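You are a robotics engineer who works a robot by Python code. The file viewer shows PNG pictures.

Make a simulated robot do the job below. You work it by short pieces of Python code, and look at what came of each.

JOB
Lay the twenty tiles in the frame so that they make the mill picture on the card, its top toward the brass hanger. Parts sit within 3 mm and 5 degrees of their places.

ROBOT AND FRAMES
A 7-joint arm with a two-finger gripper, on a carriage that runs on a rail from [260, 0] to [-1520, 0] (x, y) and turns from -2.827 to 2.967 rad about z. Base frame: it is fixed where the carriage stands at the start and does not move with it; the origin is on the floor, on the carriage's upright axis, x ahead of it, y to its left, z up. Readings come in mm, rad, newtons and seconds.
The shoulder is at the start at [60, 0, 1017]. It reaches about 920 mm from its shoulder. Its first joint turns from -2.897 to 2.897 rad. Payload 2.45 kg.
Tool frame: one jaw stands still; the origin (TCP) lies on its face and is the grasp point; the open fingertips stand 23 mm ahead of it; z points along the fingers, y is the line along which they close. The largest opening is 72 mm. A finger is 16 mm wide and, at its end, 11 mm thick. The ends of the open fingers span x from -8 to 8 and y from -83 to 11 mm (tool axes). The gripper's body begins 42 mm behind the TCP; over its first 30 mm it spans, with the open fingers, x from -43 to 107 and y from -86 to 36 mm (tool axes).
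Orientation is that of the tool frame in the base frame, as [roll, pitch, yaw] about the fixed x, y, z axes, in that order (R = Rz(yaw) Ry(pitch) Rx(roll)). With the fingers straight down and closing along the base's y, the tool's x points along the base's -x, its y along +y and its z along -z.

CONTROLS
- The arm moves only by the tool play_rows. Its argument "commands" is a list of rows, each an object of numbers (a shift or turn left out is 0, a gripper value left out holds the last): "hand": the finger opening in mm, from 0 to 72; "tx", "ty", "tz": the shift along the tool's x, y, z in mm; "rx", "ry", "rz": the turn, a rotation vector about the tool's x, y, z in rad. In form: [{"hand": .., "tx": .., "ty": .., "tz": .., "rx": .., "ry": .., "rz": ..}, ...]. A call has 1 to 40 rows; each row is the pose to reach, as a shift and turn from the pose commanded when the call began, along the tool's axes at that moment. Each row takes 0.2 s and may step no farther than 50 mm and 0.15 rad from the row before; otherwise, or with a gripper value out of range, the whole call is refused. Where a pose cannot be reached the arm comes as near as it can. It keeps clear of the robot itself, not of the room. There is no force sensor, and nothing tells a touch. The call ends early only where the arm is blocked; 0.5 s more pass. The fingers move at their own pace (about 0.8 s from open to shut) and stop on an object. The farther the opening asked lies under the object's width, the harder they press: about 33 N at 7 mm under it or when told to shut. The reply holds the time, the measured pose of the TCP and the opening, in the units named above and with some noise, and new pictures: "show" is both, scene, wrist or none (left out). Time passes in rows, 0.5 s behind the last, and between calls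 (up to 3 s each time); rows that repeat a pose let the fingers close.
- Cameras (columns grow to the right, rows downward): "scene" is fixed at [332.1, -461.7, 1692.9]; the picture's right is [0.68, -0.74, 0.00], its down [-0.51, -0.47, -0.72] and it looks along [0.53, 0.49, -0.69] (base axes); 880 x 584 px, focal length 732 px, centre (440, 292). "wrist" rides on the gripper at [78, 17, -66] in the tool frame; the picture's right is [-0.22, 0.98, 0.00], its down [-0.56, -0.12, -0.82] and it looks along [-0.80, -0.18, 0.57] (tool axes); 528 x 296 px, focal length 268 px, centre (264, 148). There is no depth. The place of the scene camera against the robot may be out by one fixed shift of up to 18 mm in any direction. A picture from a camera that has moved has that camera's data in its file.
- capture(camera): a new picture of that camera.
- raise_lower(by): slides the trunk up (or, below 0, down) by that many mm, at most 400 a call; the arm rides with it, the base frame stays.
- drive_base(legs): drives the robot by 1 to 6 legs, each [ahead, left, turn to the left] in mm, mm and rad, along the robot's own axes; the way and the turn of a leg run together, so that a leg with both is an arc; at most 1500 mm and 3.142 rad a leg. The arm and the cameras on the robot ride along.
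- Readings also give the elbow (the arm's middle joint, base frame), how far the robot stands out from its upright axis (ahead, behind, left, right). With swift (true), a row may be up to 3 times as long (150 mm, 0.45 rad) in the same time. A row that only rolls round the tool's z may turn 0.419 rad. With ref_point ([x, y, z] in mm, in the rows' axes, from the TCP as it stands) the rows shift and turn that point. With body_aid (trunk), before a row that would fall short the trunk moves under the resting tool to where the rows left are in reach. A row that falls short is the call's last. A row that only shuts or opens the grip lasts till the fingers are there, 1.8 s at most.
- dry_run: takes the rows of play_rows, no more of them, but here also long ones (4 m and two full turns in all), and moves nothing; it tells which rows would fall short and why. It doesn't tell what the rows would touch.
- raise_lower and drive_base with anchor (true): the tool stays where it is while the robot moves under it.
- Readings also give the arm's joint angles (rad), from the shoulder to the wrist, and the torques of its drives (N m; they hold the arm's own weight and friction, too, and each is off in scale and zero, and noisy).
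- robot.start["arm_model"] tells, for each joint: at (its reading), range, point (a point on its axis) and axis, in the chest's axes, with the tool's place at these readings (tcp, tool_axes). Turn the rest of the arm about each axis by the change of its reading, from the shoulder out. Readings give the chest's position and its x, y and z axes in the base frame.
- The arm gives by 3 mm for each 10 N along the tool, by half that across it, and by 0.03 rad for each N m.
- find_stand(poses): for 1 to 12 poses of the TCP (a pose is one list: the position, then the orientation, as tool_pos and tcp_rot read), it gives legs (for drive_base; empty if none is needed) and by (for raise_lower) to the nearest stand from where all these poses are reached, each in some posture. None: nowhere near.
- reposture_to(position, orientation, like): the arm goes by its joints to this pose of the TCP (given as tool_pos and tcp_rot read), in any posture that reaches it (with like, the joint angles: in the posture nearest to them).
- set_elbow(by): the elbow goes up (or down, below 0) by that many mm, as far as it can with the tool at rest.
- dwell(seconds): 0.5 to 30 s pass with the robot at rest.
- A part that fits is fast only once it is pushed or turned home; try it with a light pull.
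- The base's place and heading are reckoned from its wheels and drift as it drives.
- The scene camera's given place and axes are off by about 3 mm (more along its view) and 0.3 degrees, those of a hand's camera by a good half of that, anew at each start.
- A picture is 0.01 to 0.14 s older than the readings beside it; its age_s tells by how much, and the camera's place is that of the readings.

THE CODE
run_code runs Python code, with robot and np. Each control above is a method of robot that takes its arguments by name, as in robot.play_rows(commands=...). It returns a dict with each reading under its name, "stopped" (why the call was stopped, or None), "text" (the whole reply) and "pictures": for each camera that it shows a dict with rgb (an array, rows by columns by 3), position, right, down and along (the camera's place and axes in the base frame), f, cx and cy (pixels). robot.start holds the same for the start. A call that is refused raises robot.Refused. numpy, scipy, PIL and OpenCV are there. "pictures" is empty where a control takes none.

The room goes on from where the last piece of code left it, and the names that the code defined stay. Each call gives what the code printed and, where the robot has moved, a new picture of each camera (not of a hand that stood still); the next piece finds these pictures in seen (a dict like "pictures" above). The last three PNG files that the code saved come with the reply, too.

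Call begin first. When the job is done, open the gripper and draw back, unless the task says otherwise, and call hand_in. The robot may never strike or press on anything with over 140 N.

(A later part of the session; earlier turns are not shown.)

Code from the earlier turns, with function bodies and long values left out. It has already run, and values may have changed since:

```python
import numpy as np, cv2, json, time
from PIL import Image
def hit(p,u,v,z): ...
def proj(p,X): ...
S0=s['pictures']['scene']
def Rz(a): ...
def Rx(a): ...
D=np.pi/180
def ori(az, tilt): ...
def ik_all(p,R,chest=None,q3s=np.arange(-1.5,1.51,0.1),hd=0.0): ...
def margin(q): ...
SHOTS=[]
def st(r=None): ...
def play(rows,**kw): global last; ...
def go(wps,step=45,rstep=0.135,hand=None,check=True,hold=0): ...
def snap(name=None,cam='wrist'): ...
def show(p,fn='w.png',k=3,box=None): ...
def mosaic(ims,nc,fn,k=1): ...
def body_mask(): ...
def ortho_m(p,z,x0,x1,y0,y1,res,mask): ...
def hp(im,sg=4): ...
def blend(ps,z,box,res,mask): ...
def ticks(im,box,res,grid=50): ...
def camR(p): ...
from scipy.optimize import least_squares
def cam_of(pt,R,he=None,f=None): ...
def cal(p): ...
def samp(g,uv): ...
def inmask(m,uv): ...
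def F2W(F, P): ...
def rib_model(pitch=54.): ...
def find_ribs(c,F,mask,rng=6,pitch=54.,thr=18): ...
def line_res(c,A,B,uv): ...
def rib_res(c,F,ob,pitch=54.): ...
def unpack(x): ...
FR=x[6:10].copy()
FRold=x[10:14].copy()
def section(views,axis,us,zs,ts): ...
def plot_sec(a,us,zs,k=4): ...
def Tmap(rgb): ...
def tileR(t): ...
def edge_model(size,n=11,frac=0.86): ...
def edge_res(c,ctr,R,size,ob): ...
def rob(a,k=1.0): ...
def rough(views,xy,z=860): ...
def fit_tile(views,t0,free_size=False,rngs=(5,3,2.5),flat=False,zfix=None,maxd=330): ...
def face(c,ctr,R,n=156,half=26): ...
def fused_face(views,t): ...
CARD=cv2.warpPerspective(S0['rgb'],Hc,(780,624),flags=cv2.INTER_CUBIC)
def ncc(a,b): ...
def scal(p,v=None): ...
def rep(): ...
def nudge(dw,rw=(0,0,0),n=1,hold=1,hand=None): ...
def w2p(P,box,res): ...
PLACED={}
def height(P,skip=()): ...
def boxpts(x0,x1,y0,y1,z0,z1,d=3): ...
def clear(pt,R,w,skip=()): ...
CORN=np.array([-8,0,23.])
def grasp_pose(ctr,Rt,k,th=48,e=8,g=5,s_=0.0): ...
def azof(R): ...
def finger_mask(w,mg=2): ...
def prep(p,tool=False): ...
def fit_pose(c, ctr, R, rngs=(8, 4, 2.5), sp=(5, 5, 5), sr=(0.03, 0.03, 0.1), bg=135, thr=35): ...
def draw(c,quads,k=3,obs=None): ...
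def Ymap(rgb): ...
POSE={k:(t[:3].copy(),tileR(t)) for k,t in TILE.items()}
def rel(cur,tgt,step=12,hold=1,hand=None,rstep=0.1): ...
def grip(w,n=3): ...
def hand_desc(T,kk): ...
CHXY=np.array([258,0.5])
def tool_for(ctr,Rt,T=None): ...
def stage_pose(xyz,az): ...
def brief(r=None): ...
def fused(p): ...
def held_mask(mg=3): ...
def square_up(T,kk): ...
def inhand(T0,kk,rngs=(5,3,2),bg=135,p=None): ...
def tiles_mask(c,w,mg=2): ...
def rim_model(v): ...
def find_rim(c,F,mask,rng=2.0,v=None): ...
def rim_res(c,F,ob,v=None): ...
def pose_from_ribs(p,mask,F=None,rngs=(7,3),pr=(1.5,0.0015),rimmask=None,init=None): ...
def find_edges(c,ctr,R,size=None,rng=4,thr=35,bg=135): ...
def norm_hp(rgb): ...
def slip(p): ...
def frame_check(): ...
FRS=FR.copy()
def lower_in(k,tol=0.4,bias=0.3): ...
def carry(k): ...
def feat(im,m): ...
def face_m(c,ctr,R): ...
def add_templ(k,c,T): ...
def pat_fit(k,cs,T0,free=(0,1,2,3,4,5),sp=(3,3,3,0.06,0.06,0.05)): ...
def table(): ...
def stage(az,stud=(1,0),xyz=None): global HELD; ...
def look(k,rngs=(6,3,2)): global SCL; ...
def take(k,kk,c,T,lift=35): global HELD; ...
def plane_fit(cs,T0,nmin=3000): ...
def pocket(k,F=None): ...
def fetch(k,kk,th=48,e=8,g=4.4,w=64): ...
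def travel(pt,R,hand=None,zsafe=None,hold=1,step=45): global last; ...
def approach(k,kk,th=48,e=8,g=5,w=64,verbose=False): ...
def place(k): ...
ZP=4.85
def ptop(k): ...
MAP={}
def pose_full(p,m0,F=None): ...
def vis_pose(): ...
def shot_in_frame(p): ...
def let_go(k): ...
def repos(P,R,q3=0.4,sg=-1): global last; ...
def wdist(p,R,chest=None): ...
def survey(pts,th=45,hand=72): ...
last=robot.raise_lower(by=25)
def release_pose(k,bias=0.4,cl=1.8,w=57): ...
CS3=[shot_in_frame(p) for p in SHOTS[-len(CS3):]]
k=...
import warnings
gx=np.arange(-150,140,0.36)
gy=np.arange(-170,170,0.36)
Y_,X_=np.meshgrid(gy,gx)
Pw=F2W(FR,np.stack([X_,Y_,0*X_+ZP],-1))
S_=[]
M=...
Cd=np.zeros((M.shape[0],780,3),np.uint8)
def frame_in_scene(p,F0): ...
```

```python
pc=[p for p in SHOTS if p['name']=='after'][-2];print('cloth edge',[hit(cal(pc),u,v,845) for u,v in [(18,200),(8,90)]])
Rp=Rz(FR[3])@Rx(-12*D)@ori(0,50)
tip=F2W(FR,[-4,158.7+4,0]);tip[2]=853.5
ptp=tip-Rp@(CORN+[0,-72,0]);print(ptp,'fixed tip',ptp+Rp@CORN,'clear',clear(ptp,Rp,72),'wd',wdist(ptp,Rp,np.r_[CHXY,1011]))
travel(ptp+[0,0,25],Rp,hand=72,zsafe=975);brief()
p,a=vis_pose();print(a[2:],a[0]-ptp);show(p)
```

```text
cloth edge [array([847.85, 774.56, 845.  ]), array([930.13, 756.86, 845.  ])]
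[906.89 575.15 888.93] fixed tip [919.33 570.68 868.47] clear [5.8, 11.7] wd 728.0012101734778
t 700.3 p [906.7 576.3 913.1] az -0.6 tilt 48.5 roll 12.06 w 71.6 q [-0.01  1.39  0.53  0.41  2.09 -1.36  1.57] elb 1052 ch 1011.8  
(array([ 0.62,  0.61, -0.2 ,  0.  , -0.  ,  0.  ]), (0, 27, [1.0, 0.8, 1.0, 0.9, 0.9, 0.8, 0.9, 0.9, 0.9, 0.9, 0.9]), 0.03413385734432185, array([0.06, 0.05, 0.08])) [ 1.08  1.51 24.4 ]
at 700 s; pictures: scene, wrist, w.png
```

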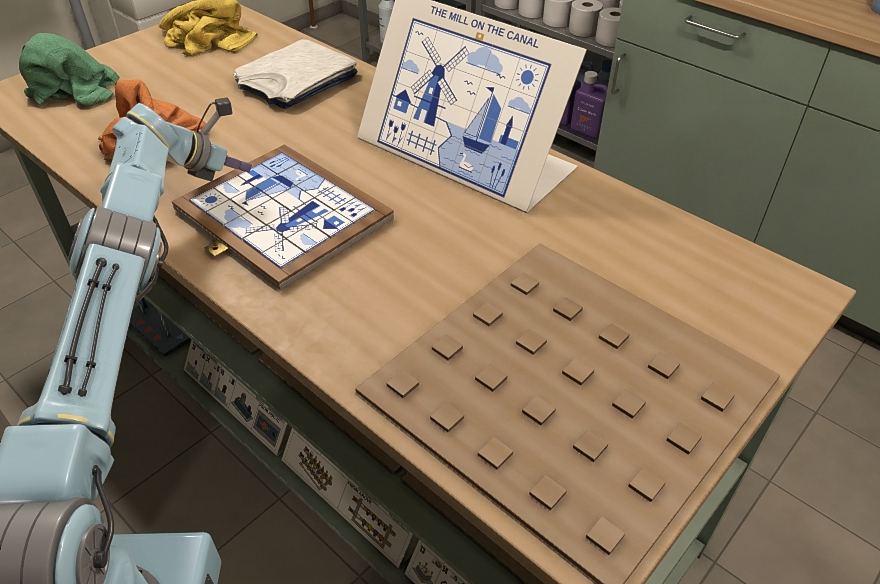

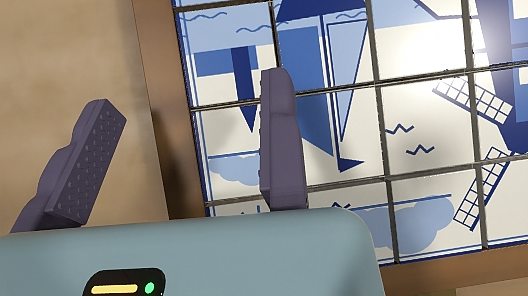

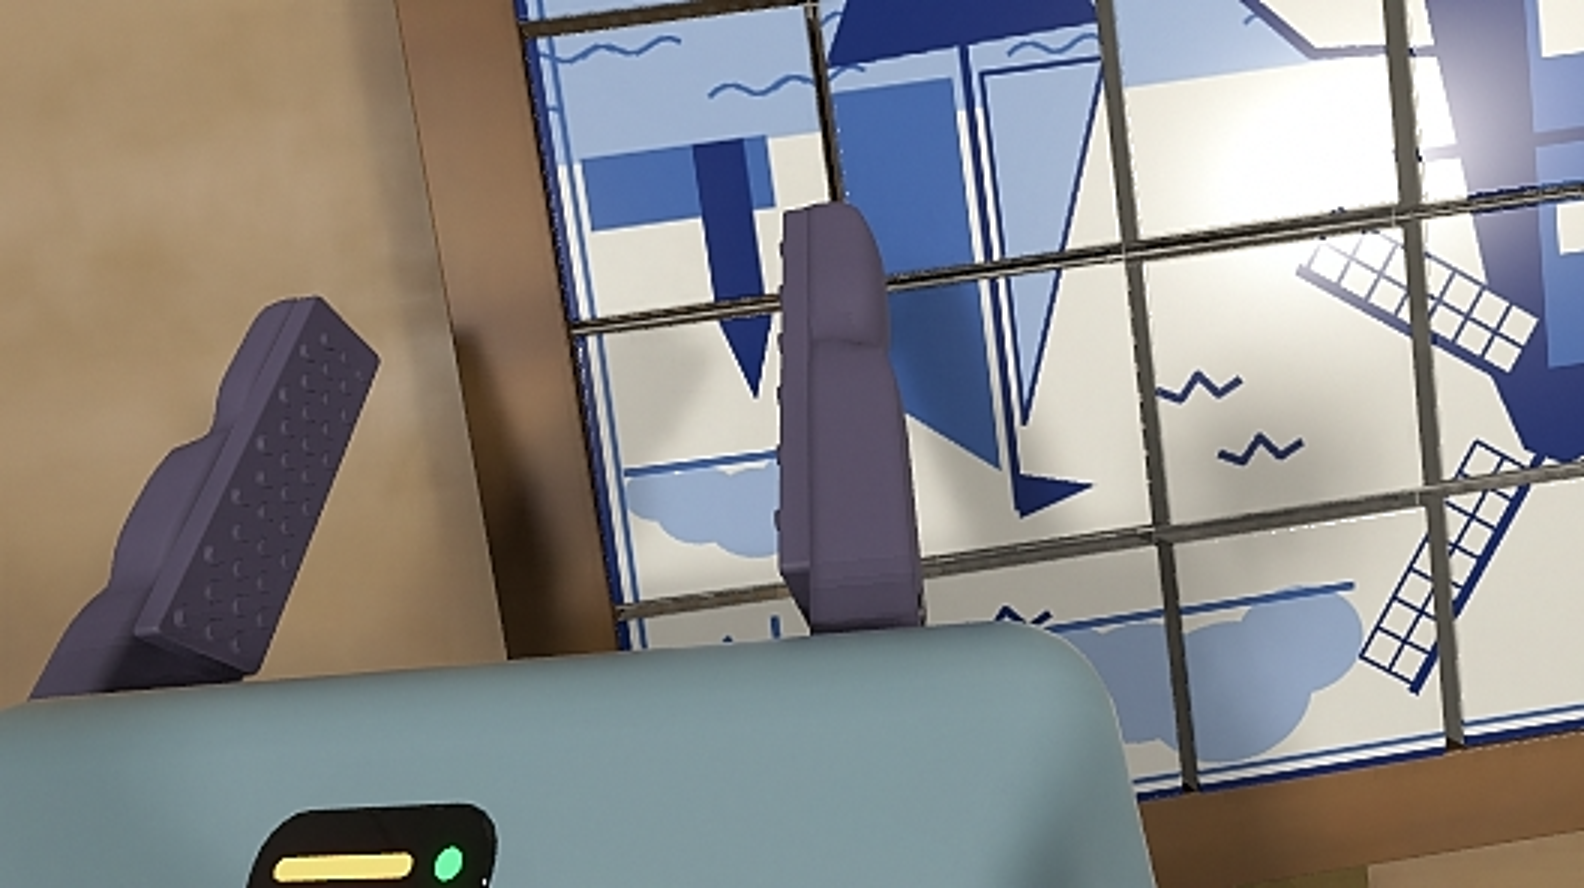

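```python
rel((a[0],a[1]),(ptp+[0,0,8],Rp),step=8);p,a=vis_pose();rel((a[0],a[1]),(ptp,Rp),step=4);p,a=vis_pose();print(a[0]-ptp)
Fsc,n=frame_in_scene(snap('sc','scene'),FRS);F00=Fsc.copy();y0=fused(last)[0][1];cum=0
for i in range(5):
    nudge((0,-2,0),n=2,hold=1);cum+=2
    Fsc,n=frame_in_scene(snap('sc','scene'),Fsc);give=cum-(y0-fused(last)[0][1])
    print(cum,'give %.1f'%give,'frame',(Fsc-F00)[:2],'%.2f'%((Fsc-F00)[3]/D),n,'w',last['width'],last['joint torques'])
    if give>4 or last['stopped']: break
```

```text
[-0.38  0.07  0.11]
2 give 1.6 frame [-0.12 -0.  ] 0.00 210 w 71.6 [-0.06, -23.83, 1.03, -10.8, -0.48, -0.07, 0.27]
4 give 1.5 frame [-0.08 -0.02] -0.01 208 w 71.8 [-0.32, -24.53, 1.4, -10.84, -0.51, -0.18, 0.22]
6 give 1.9 frame [-0.08 -0.02] -0.01 207 w 71.8 [2.11, -24.79, 0.07, -11.36, -0.67, -1.0, 0.26]
8 give 4.3 frame [-0.03 -0.  ] -0.03 210 w 71.8 [3.84, -24.48, -0.4, -10.64, -0.56, -1.56, 0.02]
at 706 s; pictures: scene, wrist
```

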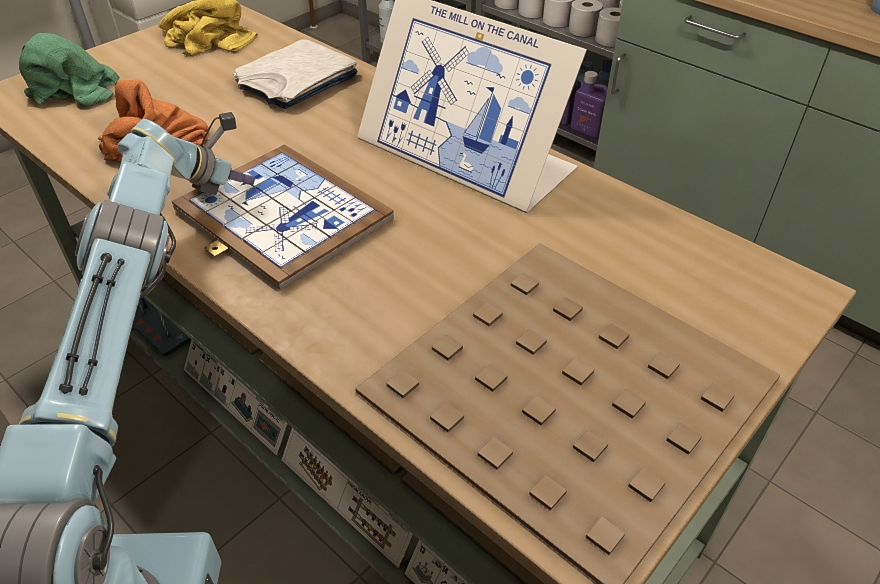

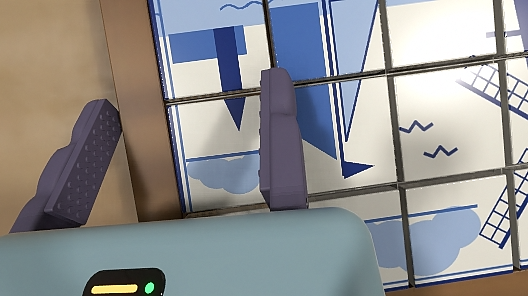

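```python
for i in range(8):
    nudge((0,-2,0),n=2,hold=1);cum+=2
    Fsc,n=frame_in_scene(snap('sc','scene'),Fsc);pt_,R_=fused(last);give=cum-(y0-pt_[1]);Fy=(last['joint torques'][0]+0.2)/0.618
    print(cum,'give %.1f F %.1f'%(give,Fy),'frame',(Fsc-F00)[:2],'%.2f'%((Fsc-F00)[3]/D),n,'tips z %.1f %.1f'%((pt_+R_@CORN)[2],(pt_+R_@(CORN+[0,-72,0]))[2]))
    if Fy>22 or give>12 or last['stopped'] or (pt_+R_@CORN)[2]<865: break
```

```text
10 give 5.5 F 10.8 frame [-0.07 -0.16] -0.02 210 tips z 868.0 853.7
12 give 5.7 F 12.1 frame [-0.28 -1.71] 0.07 211 tips z 867.4 853.3
14 give 6.6 F 13.6 frame [-0.44 -3.19] 0.13 209 tips z 868.0 854.1
16 give 6.8 F 13.9 frame [-0.56 -4.81] 0.22 209 tips z 867.8 853.9
18 give 6.1 F 13.3 frame [-0.77 -6.91] 0.29 209 tips z 867.8 854.1
20 give 6.5 F 13.9 frame [-0.85 -9.02] 0.34 212 tips z 867.9 854.0
22 give 7.1 F 14.0 frame [ -0.83 -10.87] 0.36 212 tips z 868.5 854.6
24 give 7.2 F 13.8 frame [ -0.83 -12.8 ] 0.38 214 tips z 867.8 853.9
at 711 s; pictures: scene, wrist
```

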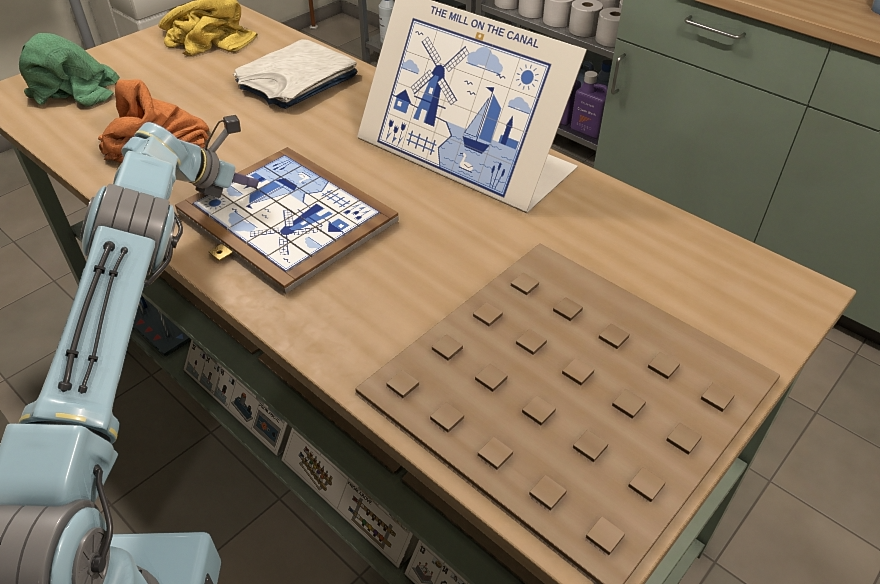

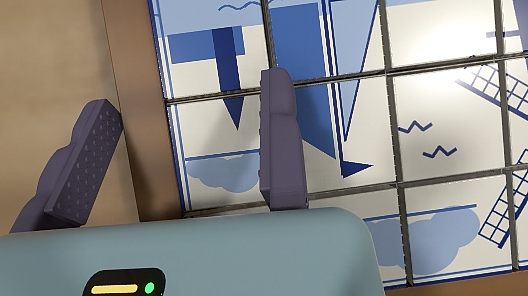

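```python
for i in range(11):
    nudge((0,-2,0),n=2,hold=1);cum+=2
    Fsc,n=frame_in_scene(snap('sc','scene'),Fsc);pt_,R_=fused(last);Fy=(last['joint torques'][0]+0.2)/0.618
    if Fy>22 or last['stopped'] or (pt_+R_@CORN)[2]<865 or (Fsc-F00)[1]<-31.5: break
print(cum,Fy,(Fsc-F00)[:2],(Fsc-F00)[3]/D)
nudge((0,11,0),n=5,hold=1);nudge((0,0,50),n=4,hold=1)
Fsc,n=frame_in_scene(snap('sc','scene'),Fsc);FRS=Fsc.copy()
Fmid=FR.copy();FR=FR+(Fsc-F00);Rd=Rz(FR[3]-Fmid[3])
MAP={k:(Rd@(T[0]-Fmid[:3])+FR[:3],Rd@T[1]) for k,T in MAP.items()}
for k in PLACED: POSE[k]=pocket(k)
print('from start',np.linalg.norm(FR[:2]-FRold[:2]),'from shifted',np.linalg.norm(FR[:2]-Fmid[:2]),'yaw',(FR[3]-FRold[3])/D)
CS4=survey([(830,500,970),(890,500,970),(945,490,965),(960,420,975),(890,420,975),(830,420,975),(830,330,975),(890,330,975),(960,330,975)])
CS4=[shot_in_frame(p) for p in SHOTS[-len(CS4):]]
for k in sorted(PLACED):
    o=plane_fit(CS4,ptop(k));g=pat_fit(k,CS4,ptop(k),free=(0,1,5));print(k,o and np.array(o),'xy',g['d'][:2],'yaw',round(g['d'][5]/D,2),'%.2f'%g['ncc'])
Pw=F2W(FR,np.stack([X_,Y_,0*X_+ZP],-1));S_=[]
for c in CS4:
    uv=proj(c,Pw);im=cv2.remap(c['rgb'],(uv[...,0]-.5).astype(np.float32),(uv[...,1]-.5).astype(np.float32),cv2.INTER_CUBIC).astype(np.float32);im[~inmask(c['m'],uv)]=np.nan;S_.append(im)
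with warnings.catch_warnings():
    warnings.simplefilter('ignore');M=np.nan_to_num(np.nanmedian(np.stack(S_),0)).astype(np.uint8)
Image.fromarray(np.hstack([Cd,M])).save('final.png')
```

```text
44 14.401294498381874 [ -0.95 -33.61] 0.58743160226584
from start 36.20620260598778 from shifted 34.02301903755304 yaw 0.2633874576273407
(830, 500, 970) [ 1.61  0.48 -0.1 ] [-0.48 -0.25 -2.05] (0, 40) [0.87 1.97 3.42] read-fk [-0.17  0.54 -0.58] [256.7, 0.1, 1012.0]
(890, 500, 970) [ 0.31  0.24 -0.02] [-0.12  0.33 -0.9 ] (0, 37) [1.7  1.88 3.17] read-fk [ 0.33  0.06 -0.76] [256.6, -0.1, 1012.0]
(945, 490, 965) [ 0.32 -0.55 -0.61] [-0.    1.06 -1.66] (0, 31) [2.29 1.86 2.81] read-fk [ 0.64  0.77 -0.13] [256.6, -0.1, 1012.0]
(960, 420, 975) [ 0.28 -0.21  0.06] [ 0.07 -0.73 -2.43] (0, 52) [0.37 0.65 0.33] read-fk [ 0.47 -1.27 -0.27] [256.5, -0.3, 1012.1]
(890, 420, 975) [-0.07 -0.2  -0.06] [-0.06 -0.46 -2.06] (0, 34) [0.63 0.68 0.32] read-fk [ 0.36  1.19 -0.55] [256.7, -0.1, 1012.1]
(830, 420, 975) [ 0.57 -0.23 -0.28] [-0.42 -0.1  -2.14] (0, 57) [0.39 0.64 0.3 ] read-fk [ 0.29  1.1  -0.56] [256.4, -0.2, 1012.7]
(830, 330, 975) [ 0.23  0.3  -0.09] [-0.04 -0.03 -0.36] (0, 31) [0.47 0.48 0.76] read-fk [-0.7   0.28 -0.68] [256.6, -0.0, 1012.2]
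(890, 330, 975) [ 0.   -0.42  0.15] [-0.02  0.03 -0.97] (0, 18) [4.   0.49 0.75] read-fk [-0.13  2.17 -0.05] [256.6, -0.1, 1012.2]
(960, 330, 975) [ 0.4  -0.31  0.07] [ 0.64  0.05 -2.27] (0, 50) [0.56 0.46 0.72] read-fk [-0.88  1.16 -0.86] [256.5, -0.2, 1012.1]
(0, 0) [-0.26 -0.14  0.13  0.91  7.  ] xy [0.71 0.03] yaw 0.48 0.94
(0, 1) [-0.18 -0.01  0.46  0.95  7.  ] xy [-0.54 -0.06] yaw -0.04 0.86
(0, 2) [-0.02  0.18 -0.24  0.92  7.  ] xy [ 0.28 -0.33] yaw 0.32 0.90
(0, 3) [ 0.04  0.5  -0.32  0.89  5.  ] xy [ 0.19 -0.03] yaw 0.31 0.82
(0, 4) [ 0.26 -0.29  0.17  0.94  5.  ] xy [ 0.17 -0.48] yaw 0.38 0.96
(1, 0) [-0.23 -0.35  0.4   0.93  7.  ] xy [ 0.27 -0.02] yaw 0.15 0.77
(1, 1) [-0.05  0.01  0.13  0.95  9.  ] xy [-0.36  0.05] yaw 0.06 0.95
(1, 2) [-0.06  0.6  -0.62  0.88  9.  ] xy [0.58 0.  ] yaw 0.22 0.85
(1, 3) [-0.06  1.27  0.1   0.8   7.  ] xy [-0.06 -0.35] yaw 0.15 0.77
(1, 4) [ 0.1  -0.73  1.18  0.78  8.  ] xy [ 0.34 -0.58] yaw -0.05 0.81
(2, 0) [-0.16 -0.37  0.15  0.9   5.  ] xy [-0.57 -0.15] yaw 0.09 0.88
(2, 1) [ 0.03 -0.04  0.1   0.93  6.  ] xy [ 0.59 -0.13] yaw 0.24 0.92
(2, 2) [-0.21  0.79  0.72  0.88  7.  ] xy [-0.2  -0.07] yaw 0.11 0.78
(2, 3) [ 0.22  0.3  -0.68  0.87  6.  ] xy [ 0.12 -0.64] yaw -0.16 0.80
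(2, 4) [ 0.29  0.72 -0.35  0.82  8.  ] xy [ 0.41 -1.02] yaw 0.18 0.86
(3, 0) [-0.05 -0.12  0.37  0.96  2.  ] xy [ 0.23 -0.1 ] yaw -0.03 0.97
(3, 1) [ 0.22 -0.17 -0.02  0.95  3.  ] xy [-0.36 -0.28] yaw 0.13 0.95
(3, 2) [0.11 0.41 0.2  0.72 4.  ] xy [ 0.3 -0.1] yaw 0.27 0.87
(3, 3) [0.27 0.52 0.48 0.83 5.  ] xy [ 0.83 -0.42] yaw 0.06 0.79
(3, 4) [0.75 0.49 0.26 0.87 5.  ] xy [ 0.66 -1.3 ] yaw 0.34 0.70
at 730 s; pictures: scene, wrist, final.png
```

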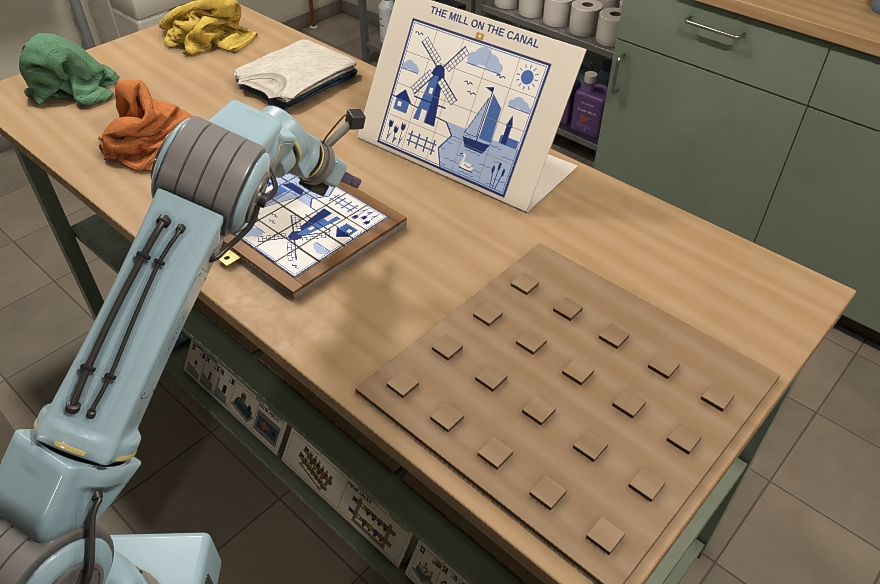

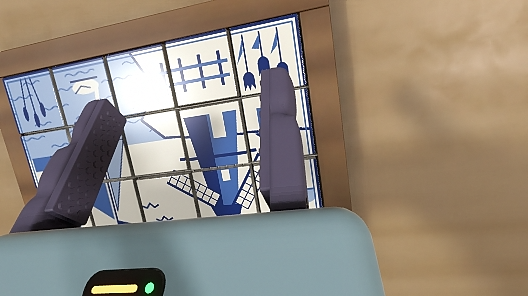

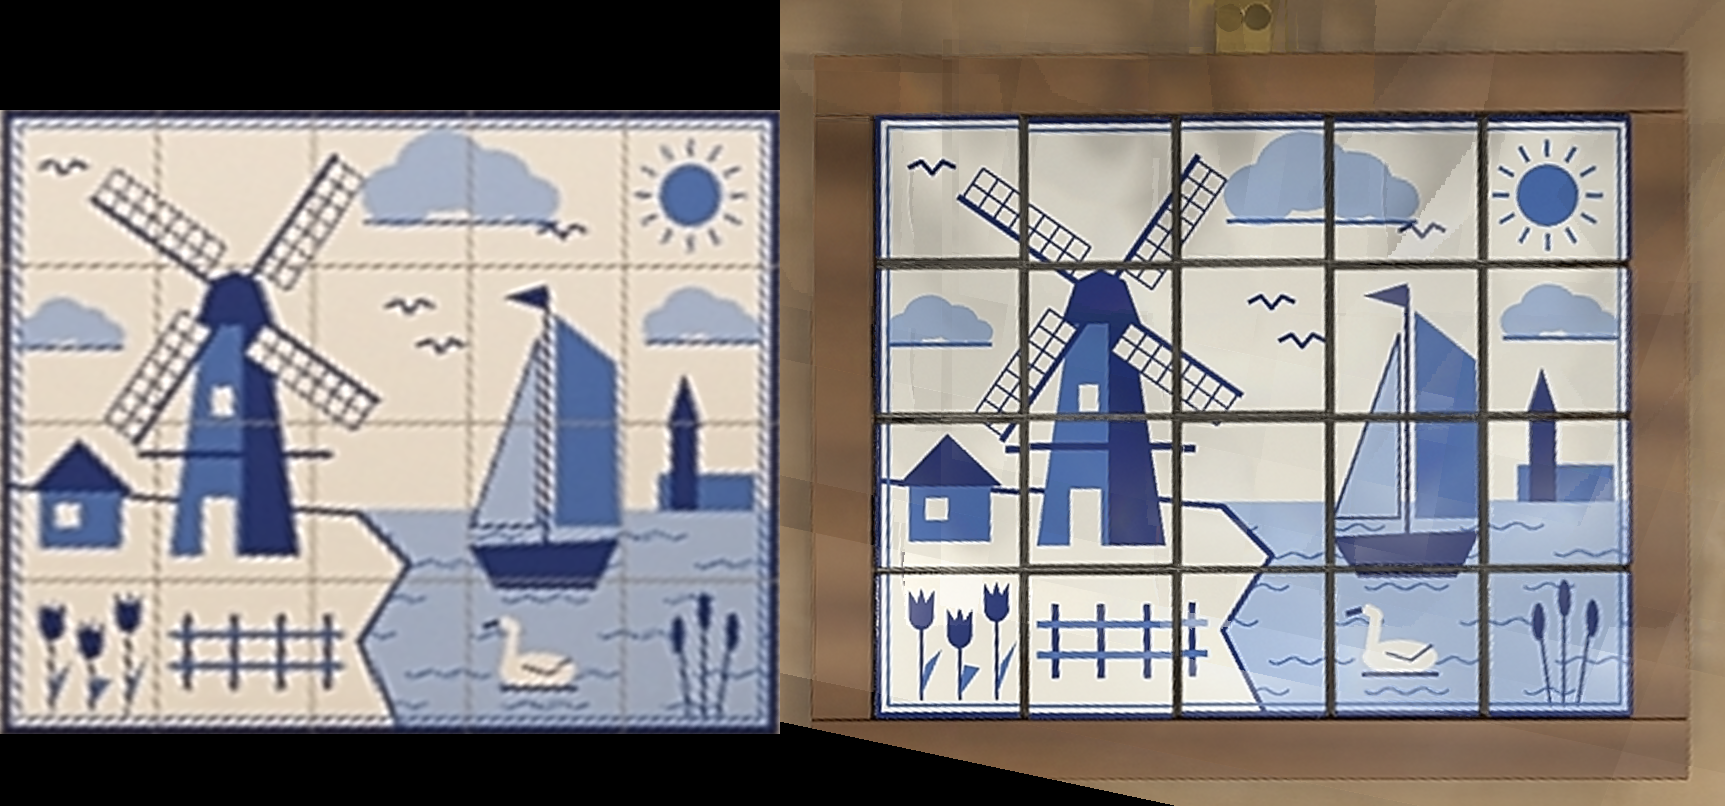

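```python
go([((900,250,1080),ori(0,45)),((720,-250,1120),ori(-20,40))],hand=72,hold=1);brief()
last=robot.dwell(seconds=15);p=snap('end','scene');print(frame_in_scene(p,FRS),FRS,last['width'])
Image.fromarray(np.vstack([S0['rgb'][:330,:620],p['rgb'][:330,:620]])).resize((1240,1320),Image.BICUBIC).save('m.png')
```

```text
t 733.9 p [ 719.5 -250.3 1118.3] az -19.9 tilt 40.5 roll -0.03 w 71.7 q [ 2.46  0.41  1.28  1.98  2.57 -0.45  0.44] elb 1378 ch 1012.3  
(array([920.1 , 443.87, 858.28,   0.  ]), 226) [920.18 443.83 858.28   0.  ] 71.7
at 749 s; pictures: scene, wrist, m.png
```

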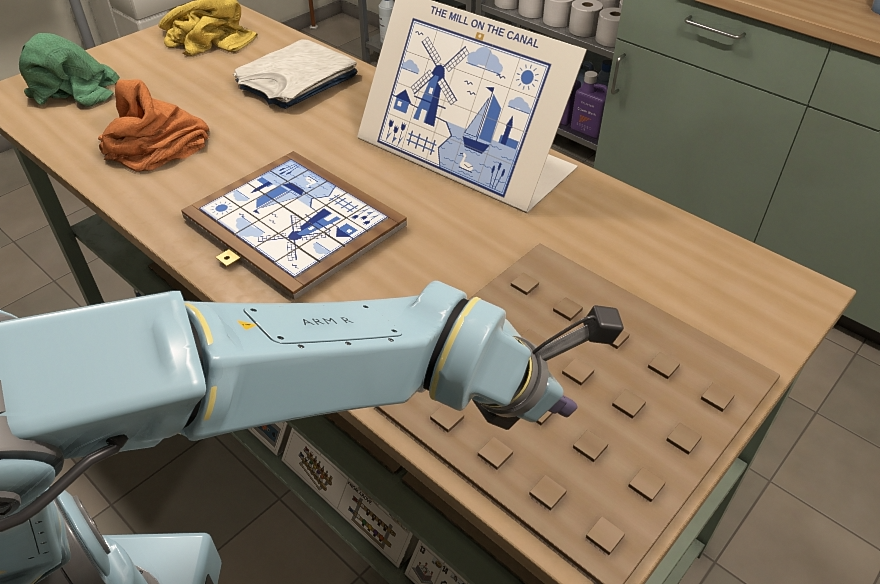

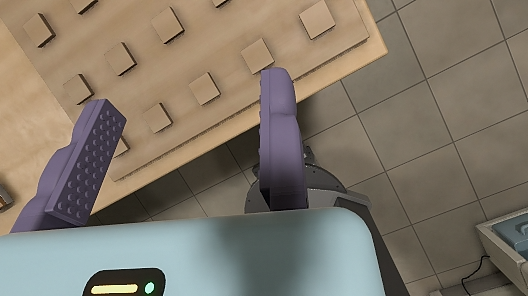

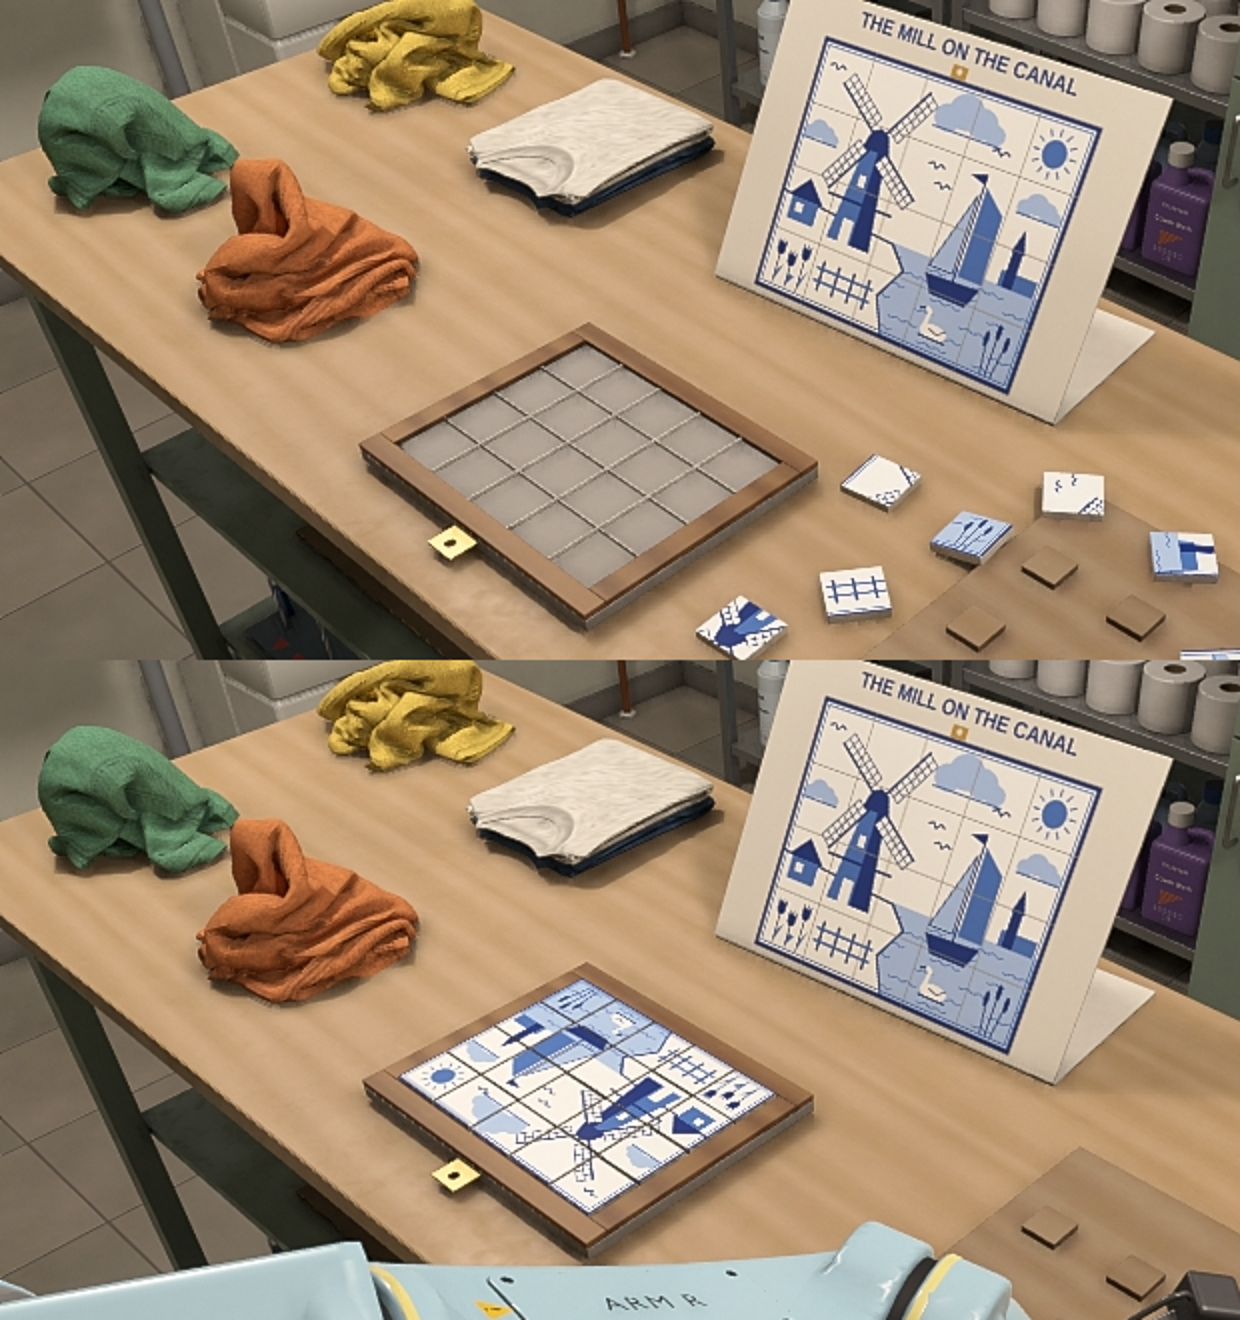

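Request:
hand_in()

```text
Handed in.
```

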